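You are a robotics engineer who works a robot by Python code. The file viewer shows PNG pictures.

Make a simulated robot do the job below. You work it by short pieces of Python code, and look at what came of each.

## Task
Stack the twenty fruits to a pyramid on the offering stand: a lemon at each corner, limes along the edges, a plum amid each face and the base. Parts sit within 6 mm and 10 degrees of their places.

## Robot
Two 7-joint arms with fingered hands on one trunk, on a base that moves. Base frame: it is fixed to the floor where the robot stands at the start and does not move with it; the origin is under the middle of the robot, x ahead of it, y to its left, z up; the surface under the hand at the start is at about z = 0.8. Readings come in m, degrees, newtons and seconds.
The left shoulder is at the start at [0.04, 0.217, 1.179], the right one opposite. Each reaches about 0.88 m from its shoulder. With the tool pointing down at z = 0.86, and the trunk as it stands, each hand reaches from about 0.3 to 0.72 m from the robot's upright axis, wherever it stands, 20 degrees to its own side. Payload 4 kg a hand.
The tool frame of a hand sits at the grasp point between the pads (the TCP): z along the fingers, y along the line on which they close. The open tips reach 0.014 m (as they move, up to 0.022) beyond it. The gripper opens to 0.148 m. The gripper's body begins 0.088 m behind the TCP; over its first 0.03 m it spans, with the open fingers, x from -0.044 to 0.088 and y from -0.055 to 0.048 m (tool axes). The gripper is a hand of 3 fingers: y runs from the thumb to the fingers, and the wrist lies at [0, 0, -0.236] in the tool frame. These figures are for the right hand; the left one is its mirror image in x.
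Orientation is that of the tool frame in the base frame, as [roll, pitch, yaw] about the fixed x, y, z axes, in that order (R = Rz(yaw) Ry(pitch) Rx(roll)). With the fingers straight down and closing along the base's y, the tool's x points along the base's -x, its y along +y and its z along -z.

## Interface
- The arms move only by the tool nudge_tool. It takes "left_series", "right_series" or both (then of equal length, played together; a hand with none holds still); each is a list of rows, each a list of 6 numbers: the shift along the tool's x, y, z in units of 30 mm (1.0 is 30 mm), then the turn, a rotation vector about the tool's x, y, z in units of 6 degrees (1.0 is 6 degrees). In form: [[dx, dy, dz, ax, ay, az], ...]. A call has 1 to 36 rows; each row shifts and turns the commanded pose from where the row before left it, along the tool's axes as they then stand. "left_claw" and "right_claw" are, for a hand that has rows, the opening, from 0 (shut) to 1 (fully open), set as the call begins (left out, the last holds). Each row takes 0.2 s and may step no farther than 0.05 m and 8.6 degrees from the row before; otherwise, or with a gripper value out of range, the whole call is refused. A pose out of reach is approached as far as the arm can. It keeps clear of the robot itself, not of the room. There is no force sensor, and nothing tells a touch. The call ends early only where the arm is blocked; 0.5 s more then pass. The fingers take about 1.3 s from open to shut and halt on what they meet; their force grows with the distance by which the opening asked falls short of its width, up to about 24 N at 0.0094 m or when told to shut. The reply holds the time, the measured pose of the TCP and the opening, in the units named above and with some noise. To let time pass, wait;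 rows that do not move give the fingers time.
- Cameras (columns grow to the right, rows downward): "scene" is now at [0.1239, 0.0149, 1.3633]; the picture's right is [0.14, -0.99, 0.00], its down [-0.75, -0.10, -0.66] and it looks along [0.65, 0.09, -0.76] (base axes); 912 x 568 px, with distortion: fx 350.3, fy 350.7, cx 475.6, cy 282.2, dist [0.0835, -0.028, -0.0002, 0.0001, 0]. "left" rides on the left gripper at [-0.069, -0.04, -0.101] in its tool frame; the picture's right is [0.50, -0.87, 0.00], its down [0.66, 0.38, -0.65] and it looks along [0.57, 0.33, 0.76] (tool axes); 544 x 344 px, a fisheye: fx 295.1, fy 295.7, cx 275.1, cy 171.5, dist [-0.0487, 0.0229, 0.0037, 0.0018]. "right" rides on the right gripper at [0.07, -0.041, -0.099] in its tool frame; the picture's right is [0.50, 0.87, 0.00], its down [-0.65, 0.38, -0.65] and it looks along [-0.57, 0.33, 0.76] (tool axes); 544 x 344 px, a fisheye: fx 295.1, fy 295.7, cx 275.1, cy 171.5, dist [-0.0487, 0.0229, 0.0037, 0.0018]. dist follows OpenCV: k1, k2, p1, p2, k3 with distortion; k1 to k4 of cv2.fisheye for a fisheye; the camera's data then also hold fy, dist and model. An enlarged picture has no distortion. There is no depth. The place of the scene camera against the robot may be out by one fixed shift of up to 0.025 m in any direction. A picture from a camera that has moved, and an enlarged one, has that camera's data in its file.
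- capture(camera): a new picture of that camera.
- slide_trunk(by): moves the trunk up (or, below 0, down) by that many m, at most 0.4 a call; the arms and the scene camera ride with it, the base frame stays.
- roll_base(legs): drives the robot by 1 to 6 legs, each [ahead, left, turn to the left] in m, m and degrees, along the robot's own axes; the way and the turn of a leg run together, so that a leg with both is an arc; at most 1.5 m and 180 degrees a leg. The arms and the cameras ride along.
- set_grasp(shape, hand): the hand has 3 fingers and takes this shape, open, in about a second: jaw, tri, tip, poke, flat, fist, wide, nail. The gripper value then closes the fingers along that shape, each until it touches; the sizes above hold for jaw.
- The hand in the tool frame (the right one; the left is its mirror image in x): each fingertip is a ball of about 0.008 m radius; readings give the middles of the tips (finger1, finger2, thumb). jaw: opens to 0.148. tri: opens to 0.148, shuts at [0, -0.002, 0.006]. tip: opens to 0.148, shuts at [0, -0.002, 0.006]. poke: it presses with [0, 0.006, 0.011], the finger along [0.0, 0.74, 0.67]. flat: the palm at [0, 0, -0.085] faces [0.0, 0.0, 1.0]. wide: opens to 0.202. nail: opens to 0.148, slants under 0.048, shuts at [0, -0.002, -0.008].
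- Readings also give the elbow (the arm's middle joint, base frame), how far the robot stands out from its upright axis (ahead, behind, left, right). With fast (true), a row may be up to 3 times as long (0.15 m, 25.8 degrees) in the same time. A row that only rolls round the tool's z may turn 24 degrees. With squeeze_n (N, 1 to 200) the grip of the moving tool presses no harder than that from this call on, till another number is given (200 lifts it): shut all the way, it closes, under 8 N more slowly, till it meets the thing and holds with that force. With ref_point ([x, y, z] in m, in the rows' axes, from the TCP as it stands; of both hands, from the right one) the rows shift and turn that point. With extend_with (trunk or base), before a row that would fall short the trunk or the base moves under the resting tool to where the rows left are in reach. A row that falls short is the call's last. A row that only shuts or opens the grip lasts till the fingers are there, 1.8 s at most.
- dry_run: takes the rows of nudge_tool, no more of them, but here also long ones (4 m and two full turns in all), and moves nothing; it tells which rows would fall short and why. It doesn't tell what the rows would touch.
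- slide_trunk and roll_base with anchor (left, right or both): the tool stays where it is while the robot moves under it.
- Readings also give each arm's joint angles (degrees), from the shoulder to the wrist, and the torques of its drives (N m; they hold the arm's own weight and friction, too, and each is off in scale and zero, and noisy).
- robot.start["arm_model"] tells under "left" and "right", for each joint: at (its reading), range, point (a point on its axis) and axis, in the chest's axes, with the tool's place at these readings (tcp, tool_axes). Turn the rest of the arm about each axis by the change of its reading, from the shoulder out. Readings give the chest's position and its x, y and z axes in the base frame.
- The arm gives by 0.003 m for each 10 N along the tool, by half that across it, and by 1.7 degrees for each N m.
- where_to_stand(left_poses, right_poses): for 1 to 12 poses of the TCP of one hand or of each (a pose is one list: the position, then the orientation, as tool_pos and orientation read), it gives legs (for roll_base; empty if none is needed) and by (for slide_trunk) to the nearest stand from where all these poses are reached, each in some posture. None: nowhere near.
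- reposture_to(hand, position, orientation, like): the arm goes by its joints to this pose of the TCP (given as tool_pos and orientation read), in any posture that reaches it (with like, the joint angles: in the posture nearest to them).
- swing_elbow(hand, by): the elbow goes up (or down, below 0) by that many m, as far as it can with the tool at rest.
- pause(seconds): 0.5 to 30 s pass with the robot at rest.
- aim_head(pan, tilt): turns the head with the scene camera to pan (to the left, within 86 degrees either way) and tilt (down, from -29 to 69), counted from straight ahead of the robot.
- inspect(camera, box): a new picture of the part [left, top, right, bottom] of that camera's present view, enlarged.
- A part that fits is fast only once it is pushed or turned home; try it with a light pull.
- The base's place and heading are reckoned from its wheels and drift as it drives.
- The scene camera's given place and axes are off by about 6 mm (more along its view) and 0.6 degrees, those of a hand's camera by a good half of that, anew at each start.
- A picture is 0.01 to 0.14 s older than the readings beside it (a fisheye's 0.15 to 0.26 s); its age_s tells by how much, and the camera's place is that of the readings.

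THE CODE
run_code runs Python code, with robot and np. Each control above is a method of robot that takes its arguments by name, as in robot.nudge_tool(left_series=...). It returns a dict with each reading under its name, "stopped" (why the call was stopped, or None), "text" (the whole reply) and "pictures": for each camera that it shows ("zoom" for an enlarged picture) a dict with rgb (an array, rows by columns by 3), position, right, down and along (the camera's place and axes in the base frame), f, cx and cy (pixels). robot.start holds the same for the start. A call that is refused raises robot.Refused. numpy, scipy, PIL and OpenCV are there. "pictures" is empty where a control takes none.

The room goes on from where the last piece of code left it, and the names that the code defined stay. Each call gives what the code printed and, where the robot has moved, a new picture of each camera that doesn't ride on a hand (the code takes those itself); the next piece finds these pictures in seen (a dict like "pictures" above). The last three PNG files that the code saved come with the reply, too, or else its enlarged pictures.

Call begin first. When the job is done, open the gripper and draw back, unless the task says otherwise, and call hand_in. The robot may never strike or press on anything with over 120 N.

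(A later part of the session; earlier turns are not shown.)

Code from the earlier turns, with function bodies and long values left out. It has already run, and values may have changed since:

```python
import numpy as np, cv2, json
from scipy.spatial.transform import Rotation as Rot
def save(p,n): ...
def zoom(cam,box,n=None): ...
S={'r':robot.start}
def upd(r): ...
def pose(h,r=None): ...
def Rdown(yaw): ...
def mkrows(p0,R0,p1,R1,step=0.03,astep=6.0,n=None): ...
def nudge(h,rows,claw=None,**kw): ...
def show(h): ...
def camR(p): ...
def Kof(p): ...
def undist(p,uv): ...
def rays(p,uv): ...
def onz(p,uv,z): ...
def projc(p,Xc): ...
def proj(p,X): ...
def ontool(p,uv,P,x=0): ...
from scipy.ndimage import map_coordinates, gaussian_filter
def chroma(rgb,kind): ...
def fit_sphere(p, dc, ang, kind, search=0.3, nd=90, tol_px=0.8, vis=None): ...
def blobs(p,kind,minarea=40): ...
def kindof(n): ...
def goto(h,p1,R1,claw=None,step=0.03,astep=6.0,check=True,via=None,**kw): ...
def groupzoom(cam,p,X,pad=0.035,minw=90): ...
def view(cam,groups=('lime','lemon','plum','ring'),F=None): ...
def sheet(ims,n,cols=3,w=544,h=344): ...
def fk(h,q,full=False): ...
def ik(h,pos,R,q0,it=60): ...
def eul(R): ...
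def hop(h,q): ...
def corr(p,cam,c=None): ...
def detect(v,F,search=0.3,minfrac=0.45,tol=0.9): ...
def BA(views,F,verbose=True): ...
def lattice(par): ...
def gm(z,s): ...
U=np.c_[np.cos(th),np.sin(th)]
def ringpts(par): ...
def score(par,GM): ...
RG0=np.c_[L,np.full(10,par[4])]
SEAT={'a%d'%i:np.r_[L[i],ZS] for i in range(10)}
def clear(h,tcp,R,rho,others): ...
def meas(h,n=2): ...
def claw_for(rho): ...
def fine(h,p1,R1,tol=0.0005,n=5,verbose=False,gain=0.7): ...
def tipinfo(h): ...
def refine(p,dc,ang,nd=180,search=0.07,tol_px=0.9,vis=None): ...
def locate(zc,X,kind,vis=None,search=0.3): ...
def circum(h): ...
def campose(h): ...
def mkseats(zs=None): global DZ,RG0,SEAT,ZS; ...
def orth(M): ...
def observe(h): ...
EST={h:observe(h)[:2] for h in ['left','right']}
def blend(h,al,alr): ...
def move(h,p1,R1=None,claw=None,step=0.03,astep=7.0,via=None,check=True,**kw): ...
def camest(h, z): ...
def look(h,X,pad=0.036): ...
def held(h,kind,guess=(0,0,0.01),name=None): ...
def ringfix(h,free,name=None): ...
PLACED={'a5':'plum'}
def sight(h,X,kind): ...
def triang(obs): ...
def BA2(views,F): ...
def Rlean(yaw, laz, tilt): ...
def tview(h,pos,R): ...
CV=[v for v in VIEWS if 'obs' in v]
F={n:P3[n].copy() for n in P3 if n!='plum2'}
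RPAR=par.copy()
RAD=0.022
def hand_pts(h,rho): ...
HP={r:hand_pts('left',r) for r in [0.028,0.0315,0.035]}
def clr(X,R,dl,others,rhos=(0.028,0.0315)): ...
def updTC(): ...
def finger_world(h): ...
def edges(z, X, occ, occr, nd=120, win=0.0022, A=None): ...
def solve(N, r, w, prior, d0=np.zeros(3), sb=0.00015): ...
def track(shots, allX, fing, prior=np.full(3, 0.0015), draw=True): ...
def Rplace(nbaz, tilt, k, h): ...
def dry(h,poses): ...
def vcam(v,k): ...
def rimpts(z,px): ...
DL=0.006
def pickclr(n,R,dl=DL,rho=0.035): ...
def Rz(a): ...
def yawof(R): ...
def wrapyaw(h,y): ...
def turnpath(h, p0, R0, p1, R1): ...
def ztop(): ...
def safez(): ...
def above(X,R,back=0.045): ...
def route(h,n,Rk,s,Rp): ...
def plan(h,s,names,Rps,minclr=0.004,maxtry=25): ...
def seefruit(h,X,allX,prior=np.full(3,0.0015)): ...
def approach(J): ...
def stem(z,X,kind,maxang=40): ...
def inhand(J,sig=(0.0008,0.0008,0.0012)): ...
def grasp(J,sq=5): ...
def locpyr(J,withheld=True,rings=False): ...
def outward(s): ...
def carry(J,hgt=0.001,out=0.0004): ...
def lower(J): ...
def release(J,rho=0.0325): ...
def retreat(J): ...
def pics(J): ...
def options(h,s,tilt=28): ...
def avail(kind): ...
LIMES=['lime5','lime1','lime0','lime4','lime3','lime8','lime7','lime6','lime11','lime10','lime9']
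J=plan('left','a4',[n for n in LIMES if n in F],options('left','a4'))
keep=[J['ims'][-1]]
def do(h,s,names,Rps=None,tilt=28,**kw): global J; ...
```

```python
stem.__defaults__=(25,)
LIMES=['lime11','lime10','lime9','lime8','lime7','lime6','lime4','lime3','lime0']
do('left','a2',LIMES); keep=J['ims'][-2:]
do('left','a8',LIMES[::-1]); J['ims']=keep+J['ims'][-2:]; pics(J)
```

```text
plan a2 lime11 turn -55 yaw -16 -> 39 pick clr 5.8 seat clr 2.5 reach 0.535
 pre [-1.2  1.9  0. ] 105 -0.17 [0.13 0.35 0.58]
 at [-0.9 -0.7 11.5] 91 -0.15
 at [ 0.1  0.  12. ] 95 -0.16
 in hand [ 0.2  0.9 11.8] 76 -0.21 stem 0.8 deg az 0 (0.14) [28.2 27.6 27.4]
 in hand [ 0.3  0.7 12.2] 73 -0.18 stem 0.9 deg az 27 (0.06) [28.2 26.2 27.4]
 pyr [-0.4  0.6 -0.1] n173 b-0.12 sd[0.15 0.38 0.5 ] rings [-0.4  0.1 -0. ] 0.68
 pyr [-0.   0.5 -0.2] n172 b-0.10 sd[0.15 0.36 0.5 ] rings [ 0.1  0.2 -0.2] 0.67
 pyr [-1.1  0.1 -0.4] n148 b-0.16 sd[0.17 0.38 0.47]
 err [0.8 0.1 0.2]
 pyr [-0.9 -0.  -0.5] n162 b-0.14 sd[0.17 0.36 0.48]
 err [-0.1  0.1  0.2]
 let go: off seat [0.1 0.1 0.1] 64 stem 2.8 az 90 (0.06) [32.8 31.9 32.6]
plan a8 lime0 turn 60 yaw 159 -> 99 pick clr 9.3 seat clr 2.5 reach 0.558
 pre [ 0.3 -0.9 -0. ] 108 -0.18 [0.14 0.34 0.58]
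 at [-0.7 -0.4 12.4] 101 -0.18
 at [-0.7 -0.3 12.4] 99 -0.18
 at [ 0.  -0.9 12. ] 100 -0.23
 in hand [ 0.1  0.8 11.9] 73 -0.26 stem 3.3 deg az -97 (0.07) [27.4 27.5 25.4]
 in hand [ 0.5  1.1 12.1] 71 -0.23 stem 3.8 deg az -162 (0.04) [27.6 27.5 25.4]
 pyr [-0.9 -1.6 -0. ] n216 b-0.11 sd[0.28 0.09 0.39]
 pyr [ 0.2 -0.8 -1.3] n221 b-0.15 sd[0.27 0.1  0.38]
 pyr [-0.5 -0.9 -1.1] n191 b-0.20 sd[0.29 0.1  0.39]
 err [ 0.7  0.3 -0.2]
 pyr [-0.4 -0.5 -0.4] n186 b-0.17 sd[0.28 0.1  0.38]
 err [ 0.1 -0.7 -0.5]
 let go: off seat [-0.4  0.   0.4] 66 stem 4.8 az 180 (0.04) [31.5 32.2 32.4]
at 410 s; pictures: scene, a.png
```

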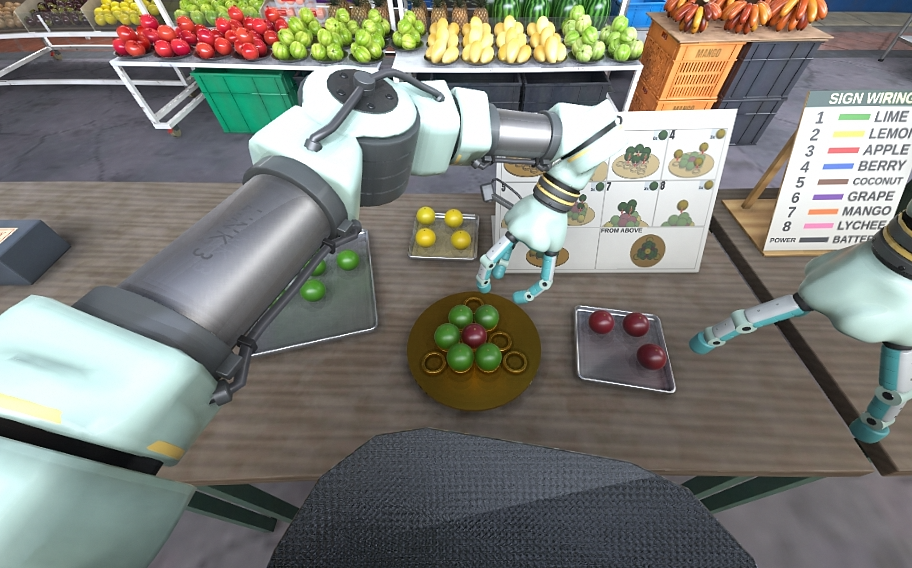

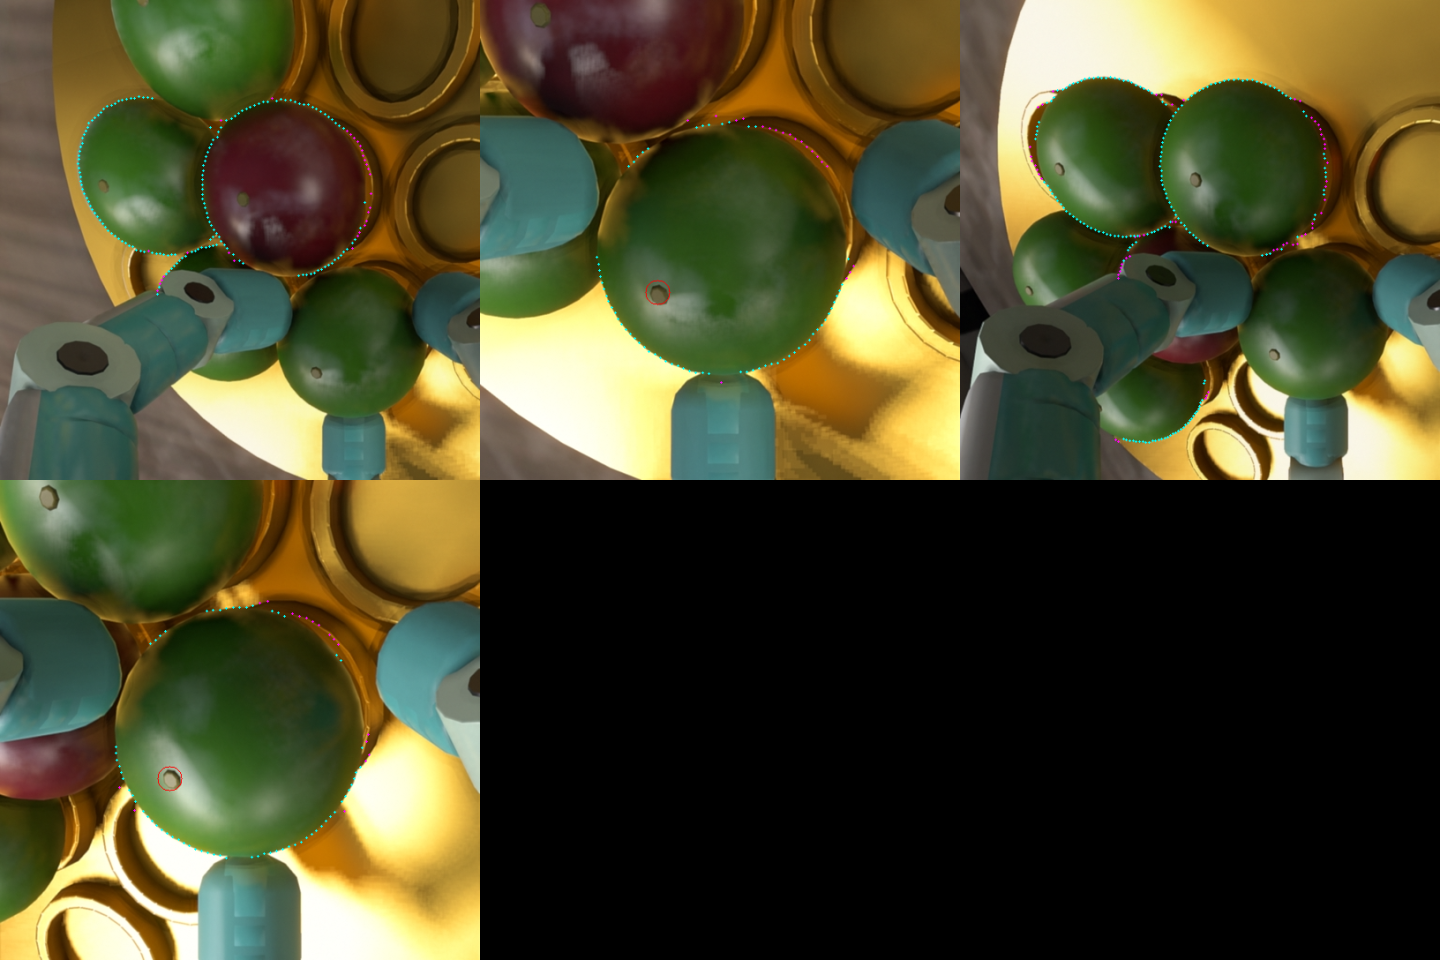

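```python
def ringclr(X,R,dl):
    pts,rs=HP[0.0315]; Y=X-R.apply([0,0,0.006+dl])+R.apply(pts)
    Q=np.c_[(RG0[:,None,:2]+0.017*U[None]).reshape(-1,2),np.full(400,RPAR[4]-0.002)]
    return (np.linalg.norm(Y[:,None]-Q[None],axis=2)-rs[:,None]).min()-0.002
oth=[SEAT[k] for k in PLACED]; X=SEAT['a6']+[0,0,0.001]
for tilt in [28,30,32,35]:
    c=[]
    for y in range(0,120,3):
        for la in range(249,312,5):
            R=Rlean(y,la,tilt); c.append((min(clr(X,R,DL,oth),ringclr(X,R,DL)),y,la,ringclr(X,R,DL)))
    c.sort(reverse=True); print(tilt,[(round(a*1000,1),y,la,round(b*1000,1)) for a,y,la,b in c[:5]])
    R=options('left','a6',tilt)[0]; print('  sym',clr(X,R,DL,oth)*1000,ringclr(X,R,DL)*1000,yawof(R))
```

```text
28 [(np.float64(0.1), 90, 274, np.float64(1.2)), (np.float64(0.0), 48, 289, np.float64(7.2)), (np.float64(-0.0), 51, 274, np.float64(9.0)), (np.float64(-0.0), 48, 284, np.float64(7.7)), (np.float64(-0.1), 51, 269, np.float64(7.7))]
  sym -2.2480103383912127 6.45099404030651 69.40420419417396
30 [(np.float64(0.8), 51, 279, np.float64(8.1)), (np.float64(0.8), 87, 284, np.float64(2.5)), (np.float64(0.7), 48, 289, np.float64(6.4)), (np.float64(0.7), 87, 279, np.float64(1.5)), (np.float64(0.6), 51, 284, np.float64(7.4))]
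  sym -1.1302624002452606 5.8782696385362465 69.40420419417399
32 [(np.float64(1.4), 51, 284, np.float64(6.7)), (np.float64(1.4), 54, 274, np.float64(7.5)), (np.float64(1.3), 54, 269, np.float64(6.1)), (np.float64(1.3), 54, 279, np.float64(7.9)), (np.float64(1.3), 84, 284, np.float64(2.4))]
  sym -0.011135436590203884 5.307454998751193 69.40420419417399
35 [(np.float64(2.7), 54, 284, np.float64(6.1)), (np.float64(2.5), 57, 274, np.float64(6.1)), (np.float64(2.5), 57, 279, np.float64(7.6)), (np.float64(2.5), 57, 269, np.float64(4.6)), (np.float64(2.4), 81, 289, np.float64(3.5))]
  sym 1.667039641468776 4.456901754087582 69.40420419417396
at 410 s; pictures: none, as the robot has not moved
```

```python
LIMES=['lime10','lime9','lime8','lime7','lime6','lime4','lime3']
do('left','a6',LIMES,Rps=[Rlean(54,279,33),Rlean(174,279,33)]); pics(J)
```

```text
plan a6 lime10 turn -45 yaw 9 -> 54 pick clr 6.9 seat clr 1.9 reach 0.538
 pre [-1.   1.4 -0.1] 94 -0.22 [0.19 0.44 0.56]
 at [ 0.2 -0.  12.1] 89 -0.18
 in hand [ 1.  -0.5 11.9] 73 -0.2 stem 0.4 deg az -90 (0.10) [26.5 27.3 28.4]
 in hand [ 1.1 -0.9 12.2] 69 -0.16 stem 1.2 deg az -90 (0.06) [26.5 27.3 28.4]
 pyr [-1.5 -0.5 -0.1] n230 b-0.12 sd[0.2  0.21 0.32]
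 pyr [-1.1 -0.4 -0.5] n217 b-0.12 sd[0.2  0.2  0.31]
 pyr [-0.7 -0.4 -0.3] n214 b-0.13 sd[0.2 0.2 0.3]
 err [-0.7  0.3 -0. ]
 pyr [-0.9 -0.6 -0.2] n214 b-0.11 sd[0.2 0.2 0.3]
 err [ 0.2  0.5 -0.3]
 let go: off seat [0.4 0.2 0.1] 72 stem 0.9 az -117 (0.06) [31.9 31.9 32.3]
at 441 s; pictures: scene, a.png
```

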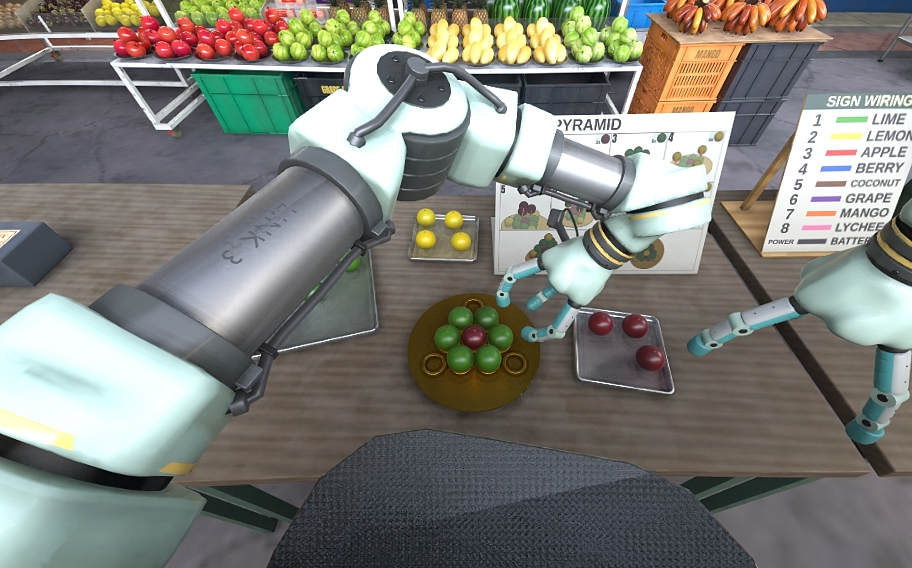

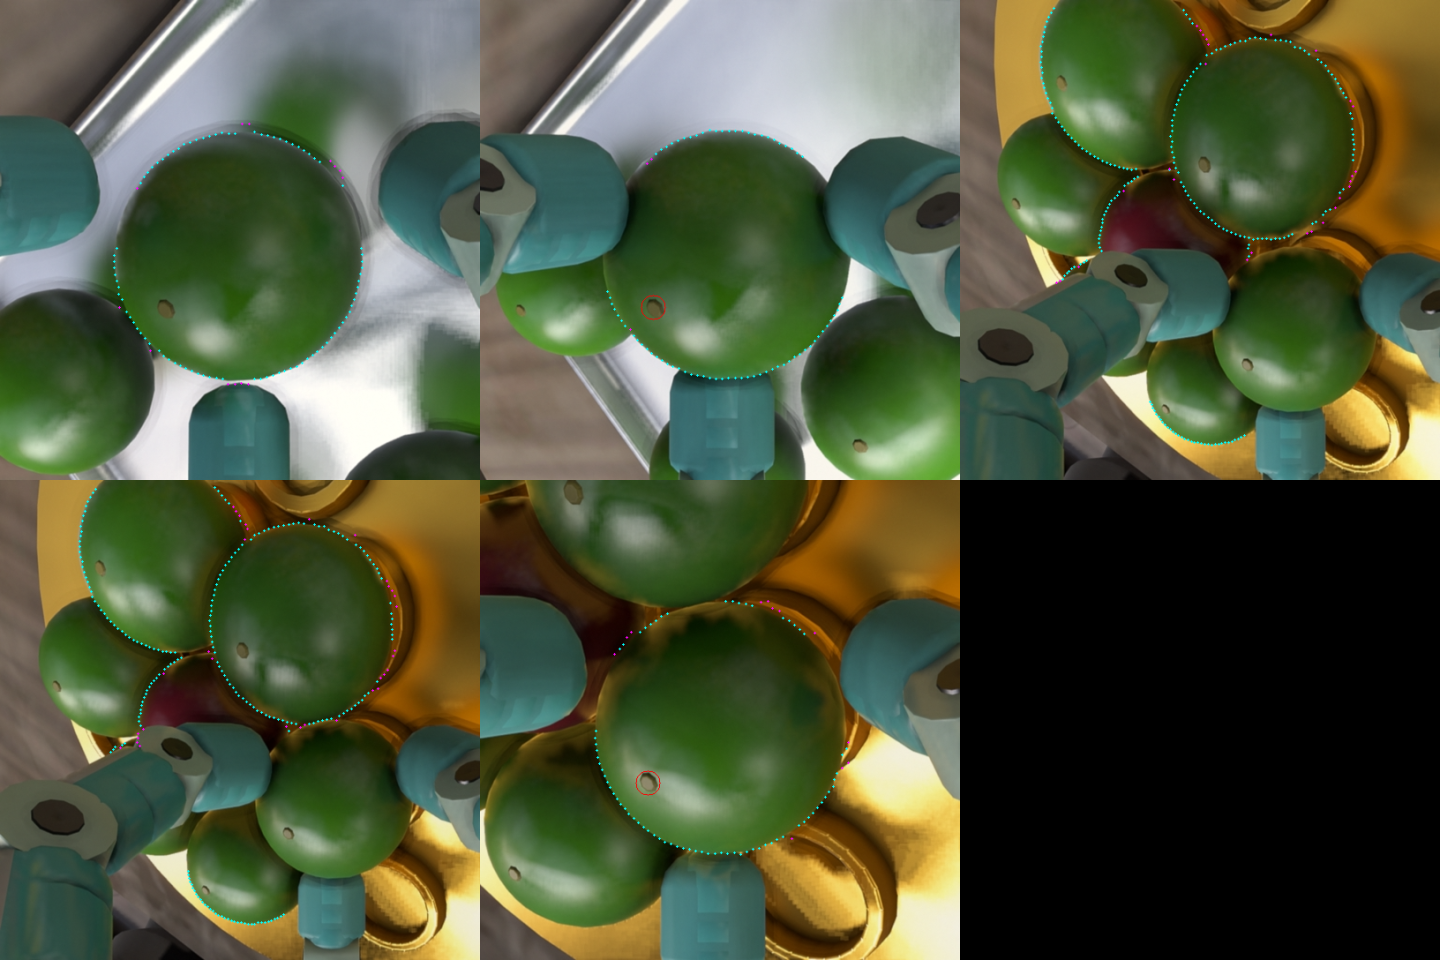

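```python
def body_pts(h):
    sx=-1 if h=='left' else 1
    P_=[(0,0,-0.11),(0,0,-0.17),(0,0,-0.236),(0,0,-0.27),(sx*0.07,-0.04,-0.103),(sx*0.085,-0.05,-0.118)]; r_=[0.056,0.04,0.06,0.06,0.025,0.025]
    a,b=HP[0.035]; return np.vstack([a,P_]),np.r_[b+0.002,r_]
def signclr(h,p,R):
    pts,rs=body_pts(h); Y=np.array(p)+R.apply(pts); c,s=np.cos(np.radians(9.3)),np.sin(np.radians(9.3))
    u=(Y[:,0]-0.673)*c+(Y[:,1]-0.057)*s; v=-(Y[:,0]-0.673)*s+(Y[:,1]-0.057)*c; zz=Y[:,2]-0.803
    fr=(0.62*zz-u)/np.hypot(1,0.62); D=np.c_[np.maximum(v,-v-0.43),fr,zz-0.26]
    return (np.where((D>0).any(1),np.linalg.norm(np.maximum(D,0),axis=1),D.max(1))-rs).min()
def routeclr(h,poses):
    p,R=EST[h]; m=1; mb=1; O=np.array([SEAT[k] for k in PLACED]+list(F.values())); pts,rs=body_pts(h); pts,rs=pts[-6:],rs[-6:]
    for pp,RR in poses:
        rv=(R.inv()*RR).as_rotvec()
        for t in [0.25,0.5,0.75,1]:
            a=p+(np.array(pp)-p)*t; b=R*Rot.from_rotvec(rv*t); m=min(m,signclr(h,a,b))
            mb=min(mb,(np.linalg.norm((a+b.apply(pts))[:,None]-O[None],axis=2)-rs[:,None]-RAD).min())
        p,R=np.array(pp),RR
    return m,mb
_dry=dry
def dry(h,poses):
    m,mb=routeclr(h,poses)
    if m<0.012 or mb<0.01: return 'too near: sign %.3f fruit %.3f'%(m,mb)
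    t=_dry(h,poses)
    if t.startswith('every'): print('  room: sign %.3f body-fruit %.3f'%(m,mb))
    return t
J=plan('left','a3',['lemon3','lemon2'],options('left','a3'))
```

```text
room: sign 0.028 body-fruit 0.044
plan a3 lemon3 turn -85 yaw -46 -> 39 pick clr 7.9 seat clr 2.5 reach 0.554
at 441 s; pictures: scene
```

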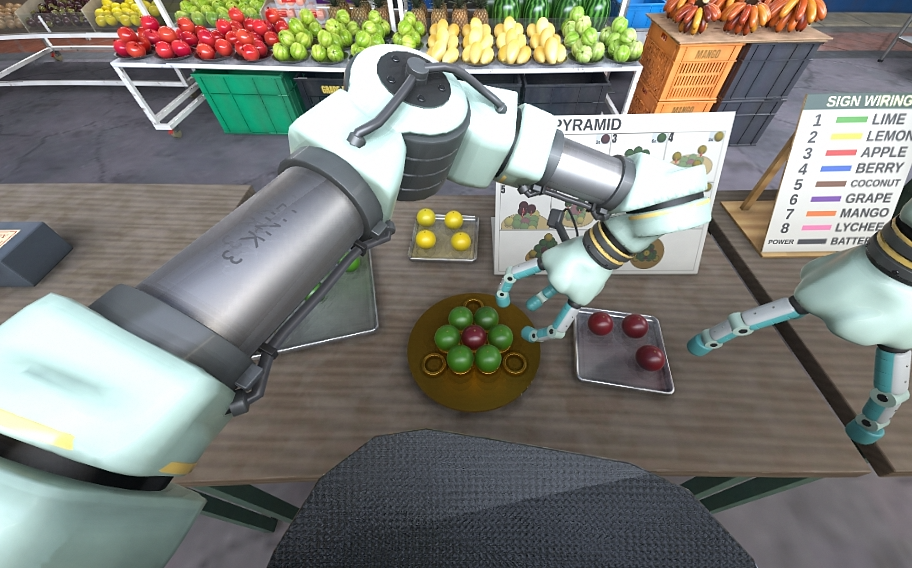

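```python
c,s=np.cos(np.radians(9.3)),np.sin(np.radians(9.3))
def SG(u,v,z): return np.array([0.673+u*c-v*s,0.057+u*s+v*c,0.803+z])
E_=[(SG(0,0,0),SG(0.161,0,0.26)),(SG(0,0,0),SG(0,-0.43,0)),(SG(0,0,0),SG(0.25,0,0)),(SG(0.161,0,0.26),SG(0.161,-0.43,0.26))]
ims=[]
vs=[v for v in CV if v['cam']=='left']
for v in [vs[7],vs[8],vs[13],vs[15],vs[6],CV[13]]:
    p=corr(v['raw'],v['cam']); vis=cv2.resize(p['rgb'],None,fx=1.5,fy=1.5)
    for a,b in E_:
        for q in proj(p,np.linspace(a,b,30))*1.5:
            if abs(q).max()<3000: cv2.circle(vis,(int(q[0]),int(q[1])),2,(255,0,0),-1)
    ims.append(vis)
sheet(ims,'a.png',cols=2,w=816,h=516)
```

```text
at 441 s; pictures: a.png
```

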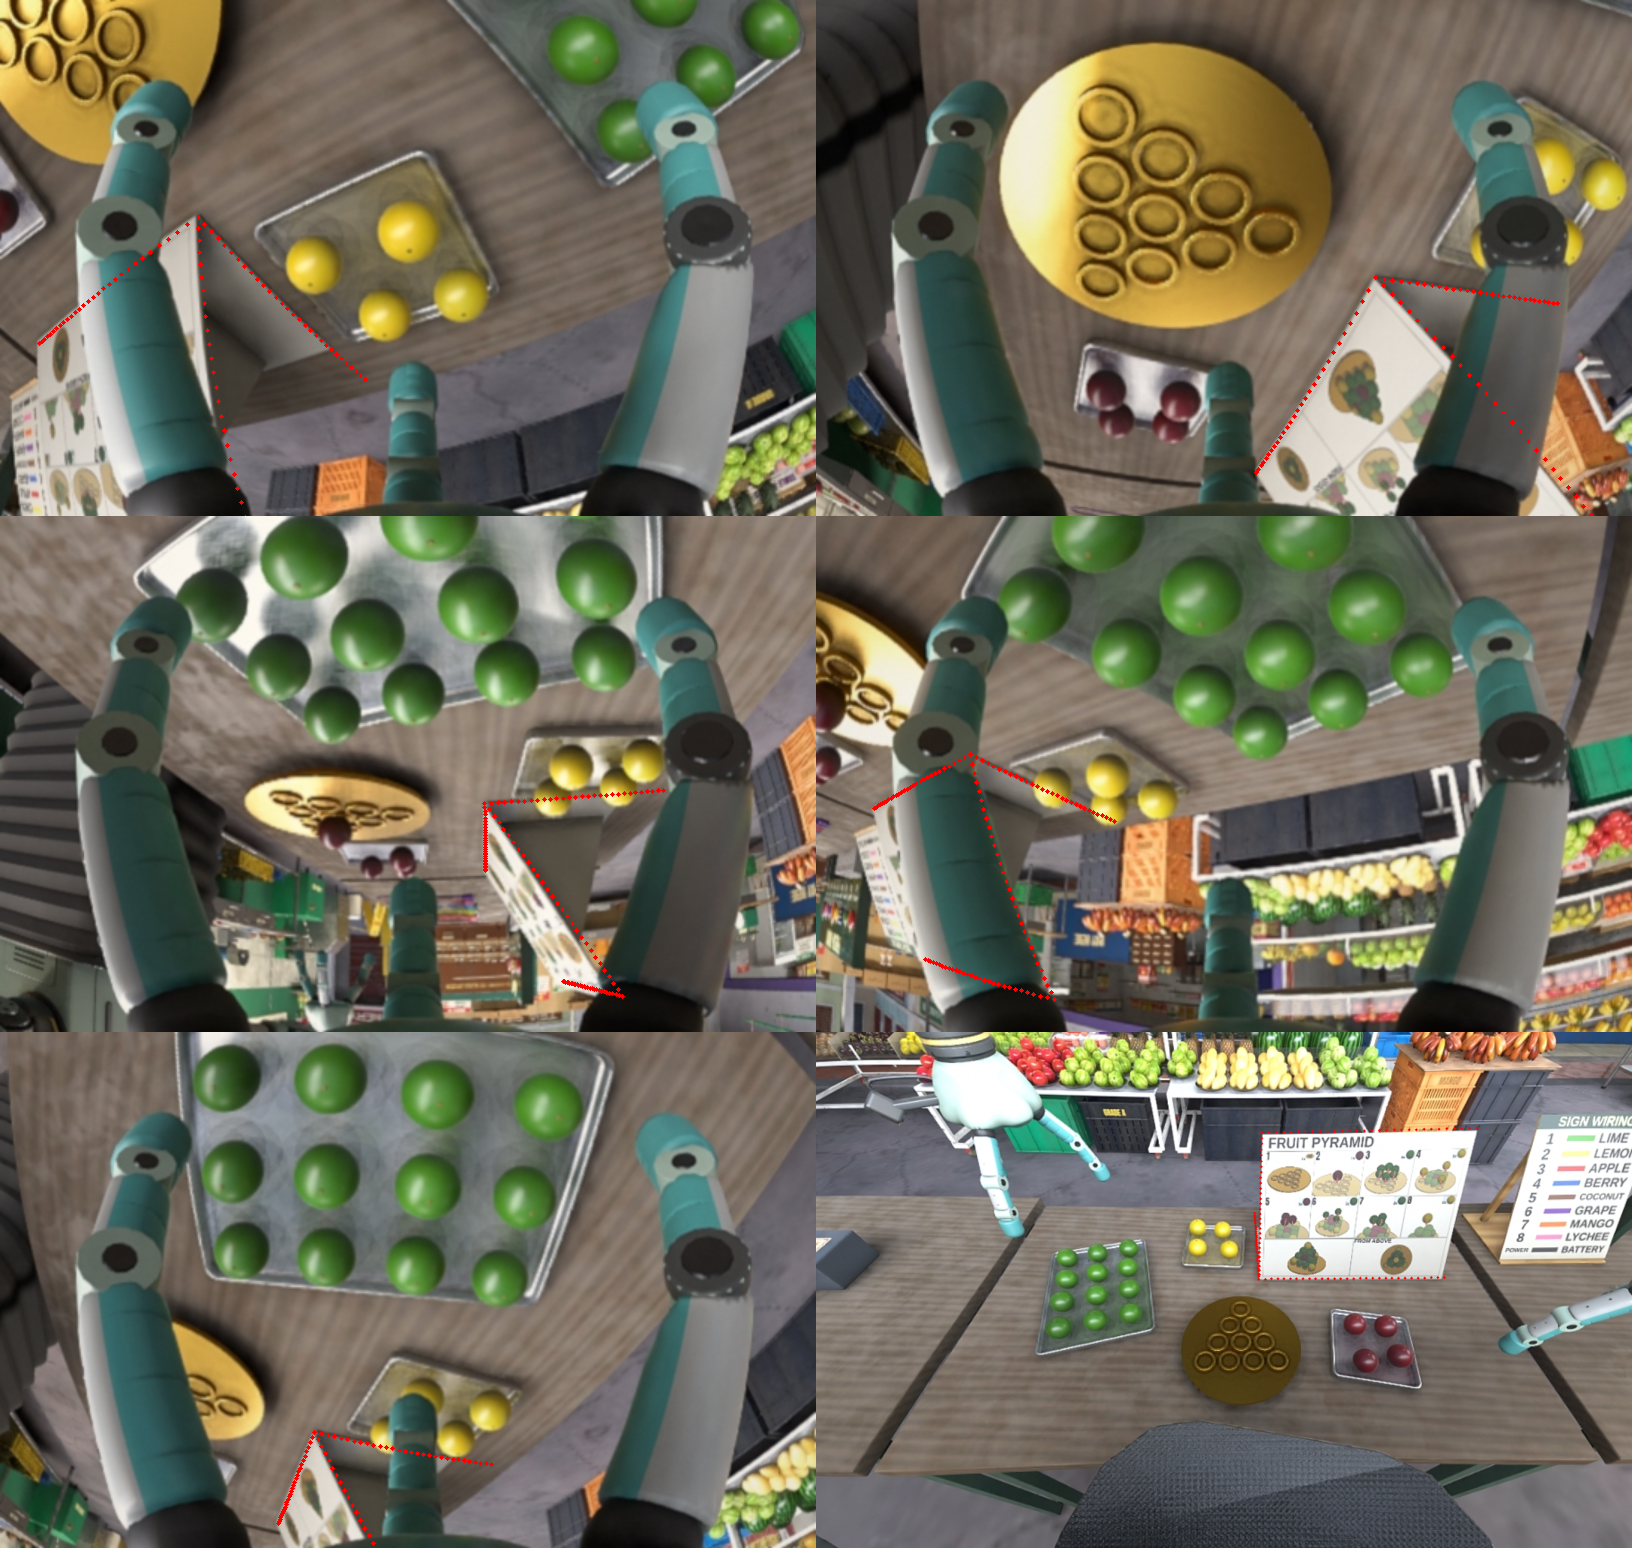

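```python
do('left','a3',['lemon3'],Rps=options('left','a3')[1:]); pics(J)
```

```text
room: sign 0.038 body-fruit 0.044
plan a3 lemon3 turn -85 yaw 74 -> 159 pick clr 7.9 seat clr 2.5 reach 0.554
 pre [-0.1 -0.7 -0.1] 95 -0.18 [0.14 0.34 0.58]
 at [-1.   1.5 11.8] 94 -0.23
 at [ 0.5 -0.1 12.2] 95 -0.21
 in hand [ 0.1 -0.  13.4] 73 -0.21 stem 4.6 deg az 52 (0.11) [27.2 25.6 26.6]
 in hand [ 0.   0.  13.6] 72 -0.16 stem 2.9 deg az 124 (0.09) [27.2 25.6 26.6]
 pyr [-0.1 -0.   0.3] n178 b-0.10 sd[0.32 0.23 0.5 ]
 pyr [-0.  -0.   0.5] n181 b-0.08 sd[0.32 0.21 0.48]
 pyr [-0.  -0.6 -0. ] n165 b-0.09 sd[0.32 0.2  0.47]
 err [-0.   0.4  0.1]
 let go: off seat [0.1 0.2 0. ] 73 stem 6.9 az 97 (0.08) [32.2 32.4 31.8]
at 469 s; pictures: scene, a.png
```

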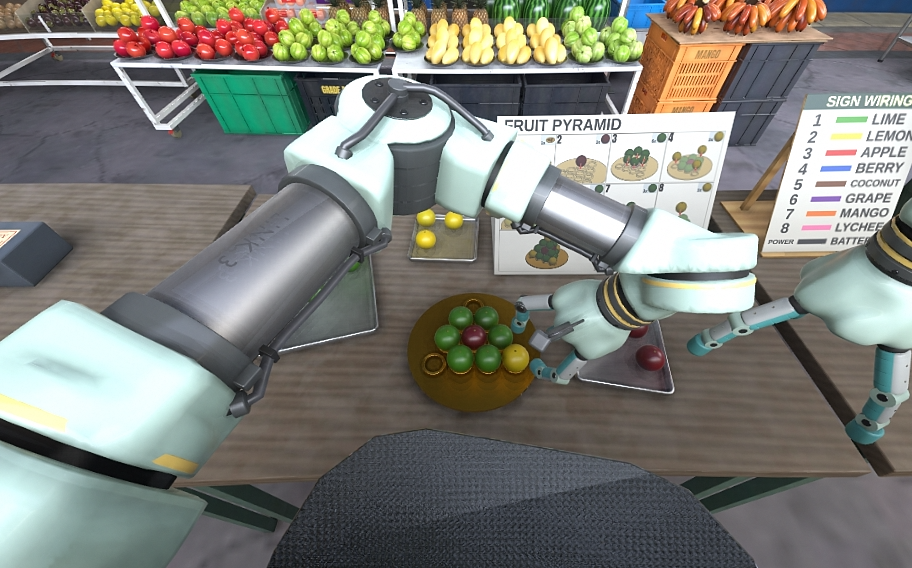

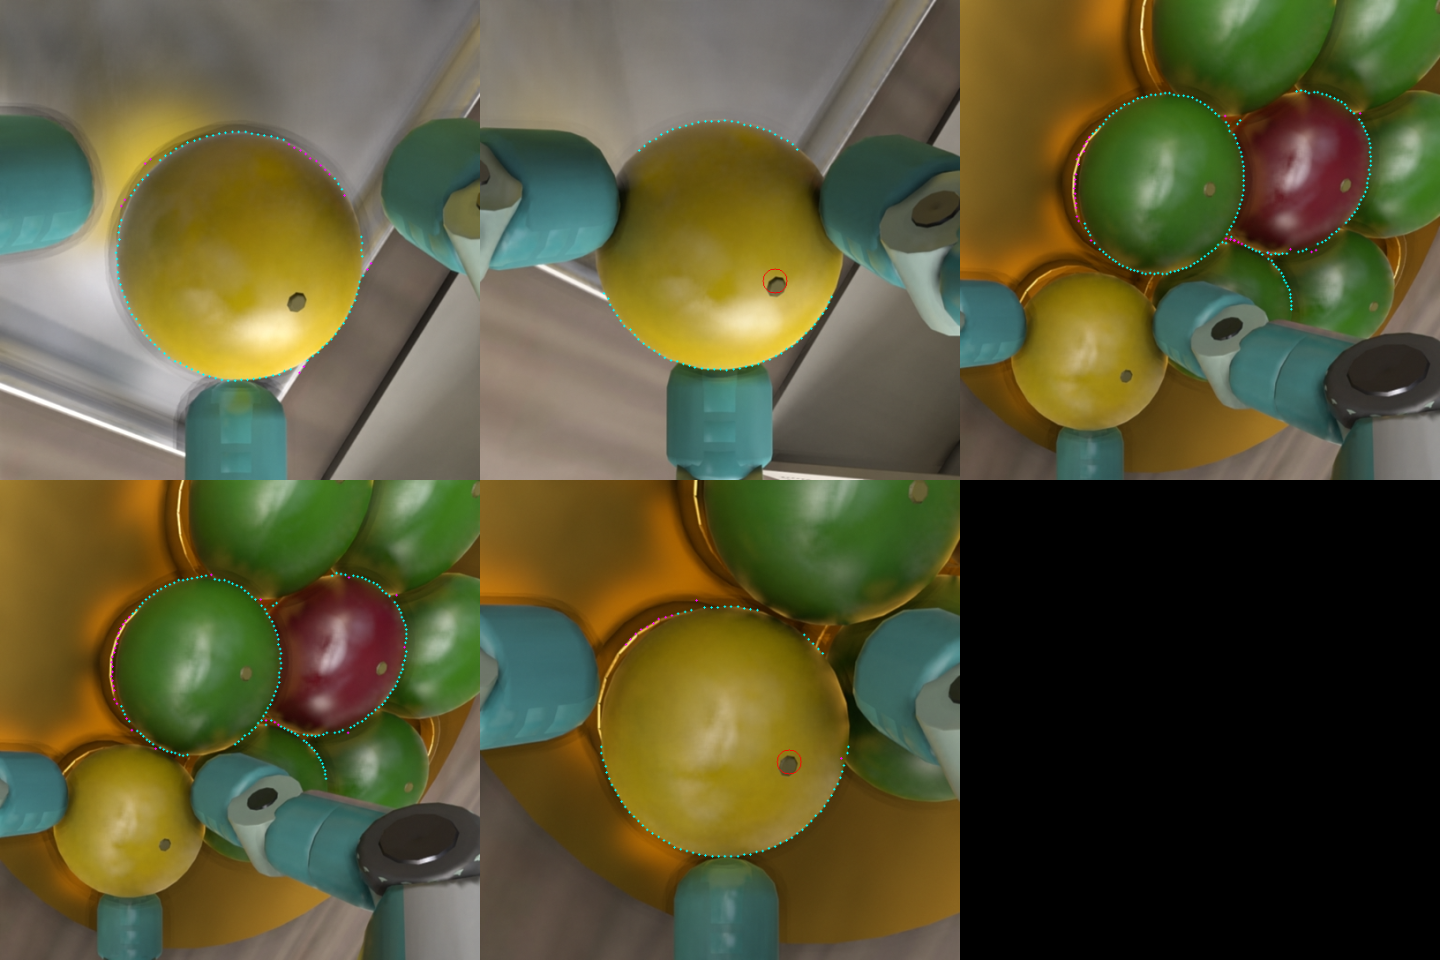

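```python
def stem(z,X,kind,maxang=25):
    a=z['rgb'].astype(float); r,g,b=a[...,0],a[...,1],a[...,2]; s=r+g+b+20
    M={'lime':(r-g)/s,'plum':(g-b)/s,'lemon':-np.log(r+10)/4}[kind]
    D=np.linalg.norm(X-z['position']); sg=max(0.8,0.0010/D*z['f']); M=gaussian_filter(M,sg)-gaussian_filter(M,sg*2.2)
    t=np.linspace(-np.sin(np.radians(maxang)),np.sin(np.radians(maxang)),121); gx,gy=np.meshgrid(t,t); ok=gx**2+gy**2<t[-1]**2
    Nn=np.c_[gx[ok],gy[ok],np.sqrt(1-gx[ok]**2-gy[ok]**2)]; Pp=X+(RAD+0.0002)*Nn; vv=z['position']-Pp; vv/=np.linalg.norm(vv,axis=1,keepdims=True)
    k=(vv*Nn).sum(1)>0.25; Nn=Nn[k]; uv=proj(z,Pp[k]); val=map_coordinates(M,[uv[:,1],uv[:,0]],order=1,mode='constant',cval=-1); i=val.argmax()
    return np.degrees(np.arccos(Nn[i,2])),np.degrees(np.arctan2(Nn[i,1],Nn[i,0])),val[i],uv[i],Nn[i]
carry.__defaults__=(0.0008,0.0002)
def trunk(by):
    upd(robot.slide_trunk(by=by)); upd(robot.pause(seconds=0.5))
    for h in EST:
        a,b,_=observe(h); EST[h]=(a,Rot.concatenate([b,EST[h][1]]).mean())
    print('chest',S['r']['chest position'])
move('right',(0.36,-0.40,1.0),Rdown(60))
p,R=EST['left']; move('left',(0.55,0.25,0.95),Rlean(100,160,15))
trunk(0.08)
J=plan('left','a0',['lemon2'],options('left','a0'))
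```

```text
chest [0.0539, -0.0002, 1.2619]
  room: sign 0.037 body-fruit 0.044
plan a0 lemon2 turn 85 yaw 4 -> -81 pick clr 9.7 seat clr 2.5 reach 0.590
at 477 s; pictures: scene
```

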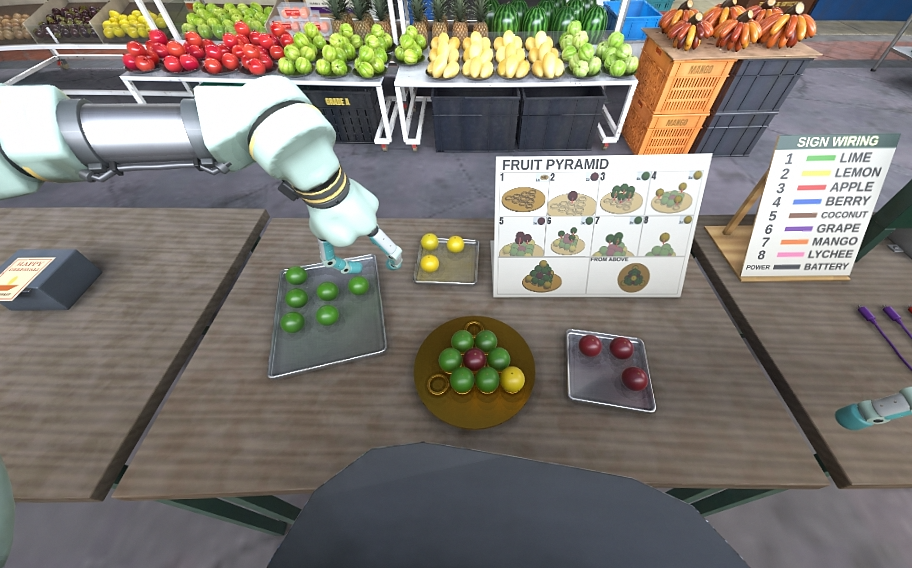

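```python
def run(J):
    approach(J); grasp(J); carry(J); J['rings']=False; lower(J); d,ni=release(J); retreat(J)
    if np.linalg.norm(d)>0.002 or ni<20: pics(J); raise RuntimeError('check the placement')
try: J=plan('left','a0',['lemon2'],options('left','a0')[1:],maxtry=5)
except RuntimeError: J=plan('left','a0',['lemon2'],options('left','a0')[:1])
run(J); pics(J)
```

```text
room: sign 0.061 body-fruit 0.044
plan a0 lemon2 turn 85 yaw 124 -> 39 pick clr 9.7 seat clr 2.5 reach 0.590
 pre [0.8 0.1 0.2] 107 -0.09 [0.3  0.21 0.58]
 at [-0.2  0.4 11.8] 107 -0.14
 in hand [ 0.1  0.8 11.7] 72 -0.2 stem 1.3 deg az 162 (0.07) [27.7 28.  26.6]
 in hand [ 0.1  0.7 12.3] 73 -0.19 stem 0.6 deg az 45 (0.08) [27.7 26.7 26.6]
 pyr [-0.9  0.  -0. ] n180 b-0.10 sd[0.1  0.36 0.48]
 pyr [-0.8  0.3 -0.5] n170 b-0.12 sd[0.1  0.36 0.46]
 pyr [-1.  -0.3 -0.1] n162 b-0.11 sd[0.1  0.37 0.45]
 err [-0.   0.4 -0.5]
 let go: off seat [ 0.2 -0.4  0.7] 67 stem 1.7 az -14 (0.08) [32.2 33.1 33.4]
at 504 s; pictures: scene, a.png
```

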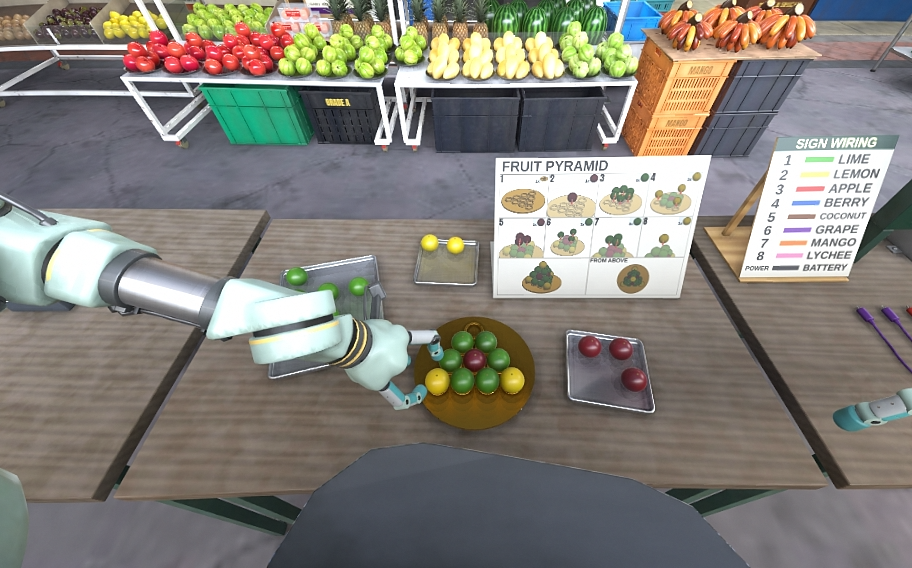

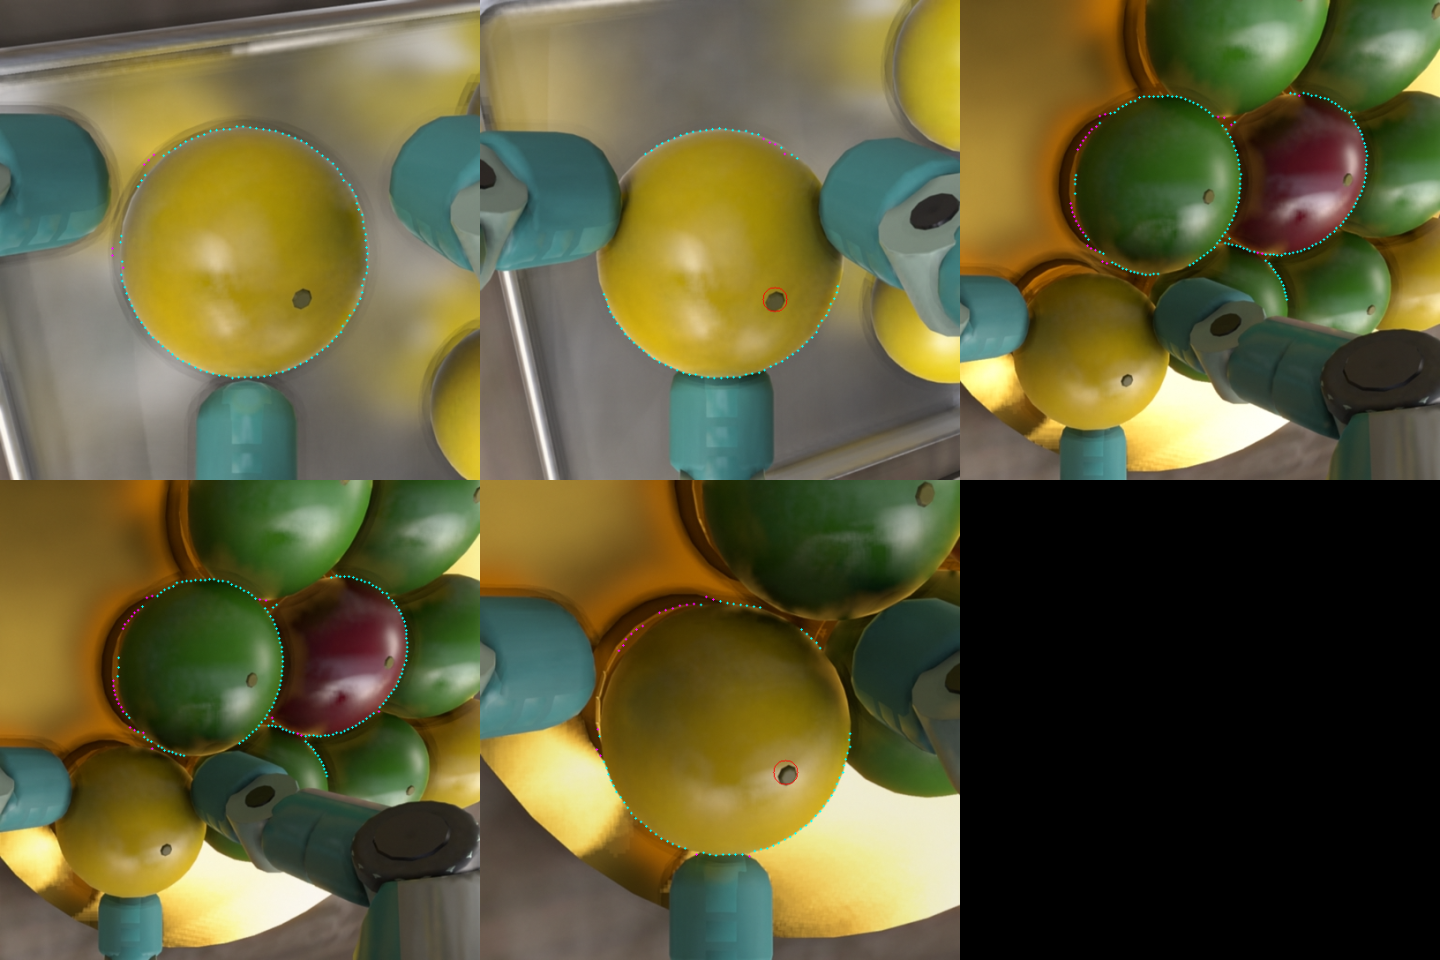

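```python
move('left',(0.58,0.24,1.05),Rlean(39,160,20))
trunk(-0.09)
J=plan('left','a9',['lemon1','lemon0'],options('left','a9'))
```

```text
chest [0.0546, -0.0012, 1.1732]
  no lemon1 175 left hand would fall short: row 9, 10, 12, 13 (row 9: joint 7 at its end (1 is at the shoulder); short by 0.007 m and 5.0 degrees;
  no lemon1 -175 too near: sign -0.024 fruit 0.044
  no lemon0 150 left hand would fall short: row 9, 10, 12, 13 (row 9: joint 7 at its end (1 is at the shoulder); short by 0.011 m and 6.0 degrees;
  no lemon0 170 left hand would fall short: row 9, 10, 12, 13 (row 9: joint 7 at its end (1 is at the shoulder); short by 0.008 m and 6.0 degrees;
Traceback (most recent call last):
  File "code56", line 4, in <module>
    J=plan('left','a9',['lemon1','lemon0'],options('left','a9'))
  File "code41", line 60, in plan
    raise RuntimeError('no plan')
RuntimeError: no plan
at 509 s; pictures: scene
```

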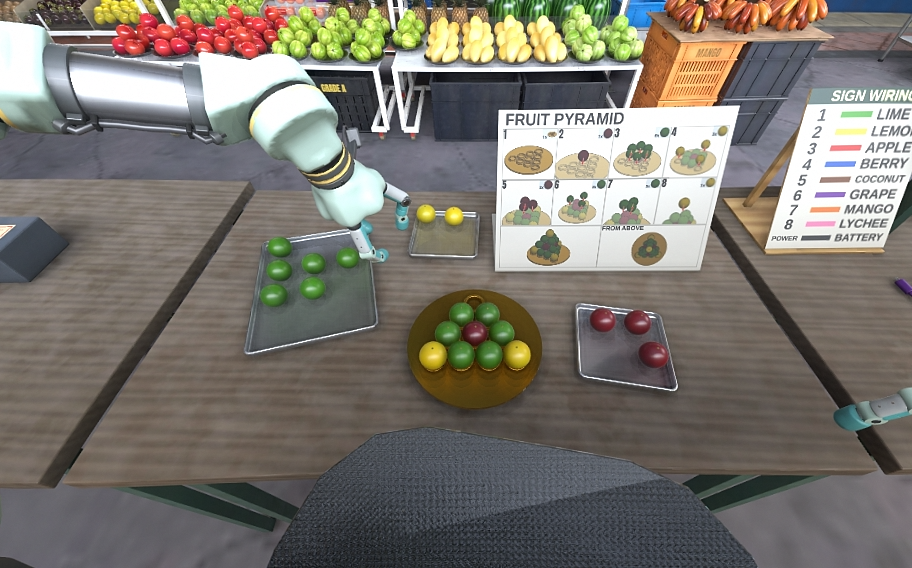

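```python
def plan(h,s,names,Rps,minclr=0.004,maxtry=25):
    c=[]; sh=np.array([0.09,0.217 if h=='left' else -0.217,S['r']['chest position'][2]])
    for n in names:
        for Rp in Rps:
            for ph in range(-240,240,5):
                Rk=Rz(ph)*Rp; yk=wrapyaw(h,yawof(Rk)); yp=wrapyaw(h,yawof(Rp))
                if abs(yk-yp-ph)>1: continue
                wr=F[n]-Rk.apply([0,0,0.248]); dist=np.linalg.norm(wr-sh)
                if dist>0.625 or dist<0.34: continue
                cl=pickclr(n,Rk)
                if cl<minclr: continue
                c.append((abs(ph)/100-min(cl,0.010)*150+max(0,dist-0.56)*15+names.index(n)*0.3,n,ph,Rk,Rp,cl,dist))
    c.sort(key=lambda t:t[0]); tried=[]
    for sc,n,ph,Rk,Rp,cl,dist in c:
        if any(n==a and Rp is b and abs(ph-d)<11 for a,b,d in tried): continue
        tried.append((n,Rp,ph))
        t=dry(h,route(h,n,Rk,s,Rp))
        if t.startswith('every'):
            print('plan',s,n,'turn',ph,'yaw',round(wrapyaw(h,yawof(Rk))),'->',round(wrapyaw(h,yawof(Rp))),'pick clr %.1f'%(cl*1000),'seat clr %.1f'%(1000*clr(SEAT[s]+[0,0,0.001],Rp,DL,[SEAT[k] for k in PLACED])),'reach %.3f'%dist); return dict(h=h,s=s,n=n,Rk=Rk,Rp=Rp)
        print('  no',n,ph,t[:130])
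        if len(tried)>=maxtry: break
    raise RuntimeError('no plan')
J=plan('left','a9',['lemon0','lemon1'],options('left','a9')[:1])
```

```text
no lemon1 -175 too near: sign -0.024 fruit 0.044
  no lemon1 -190 too near: sign -0.017 fruit 0.044
  room: sign 0.039 body-fruit 0.044
plan a9 lemon0 turn -200 yaw -41 -> 159 pick clr 5.7 seat clr 2.5 reach 0.615
at 509 s; pictures: scene
```

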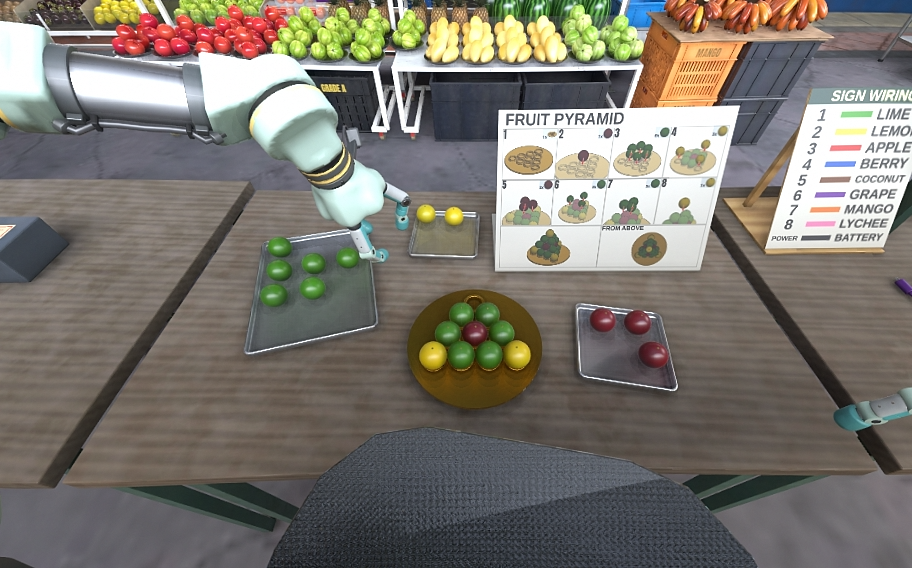

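```python
run(J); pics(J)
```

```text
pre [-0.5  0.7  0. ] 99 -0.15 [0.21 0.3  0.58]
 at [ 0.3  0.4 12.3] 95 -0.15
 in hand [-0.2  0.9 12.9] 74 -0.18 stem 3.3 deg az 14 (0.06) [28.  27.  27.4]
left hand would fall short: row 30 (row 30: the arm is stretched; short by 0.005 m and 6.0 degrees; another posture of the arm reaches the last pose; with extend_with the robot looks for a place from which the rows are in reach)
left fingertips at the last pose, as now bent (base frame): [[0.576, 0.106, 0.93], [0.61, 0.077, 0.911], [0.616, 0.124, 0.911]]
Traceback (most recent call last):
  File "code58", line 2, in <module>
    run(J); pics(J)
    ~~~^^^
  File "code55", line 3, in run
    approach(J); grasp(J); carry(J); J['rings']=False; lower(J); d,ni=release(J); retreat(J)
                           ~~~~~^^^
  File "code43", line 24, in carry
    move(h,p2,Rp,via=[(q1,R)]+turnpath(h,q1,R,q2,Rp),step=0.02,astep=6)
    ~~~~^^^^^^^^^^^^^^^^^^^^^^^^^^^^^^^^^^^^^^^^^^^^^^^^^^^^^^^^^^^^^^^
  File "code32", line 41, in move
    EST[h]=observe(h)[:2]; print(t); raise RuntimeError('unreachable')
                                     ^^^^^^^^^^^^^^^^^^^^^^^^^^^^^^^^^
RuntimeError: unreachable
at 521 s; pictures: scene, 1220_zoom.png, 1226_zoom.png, 1234_zoom.png
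```

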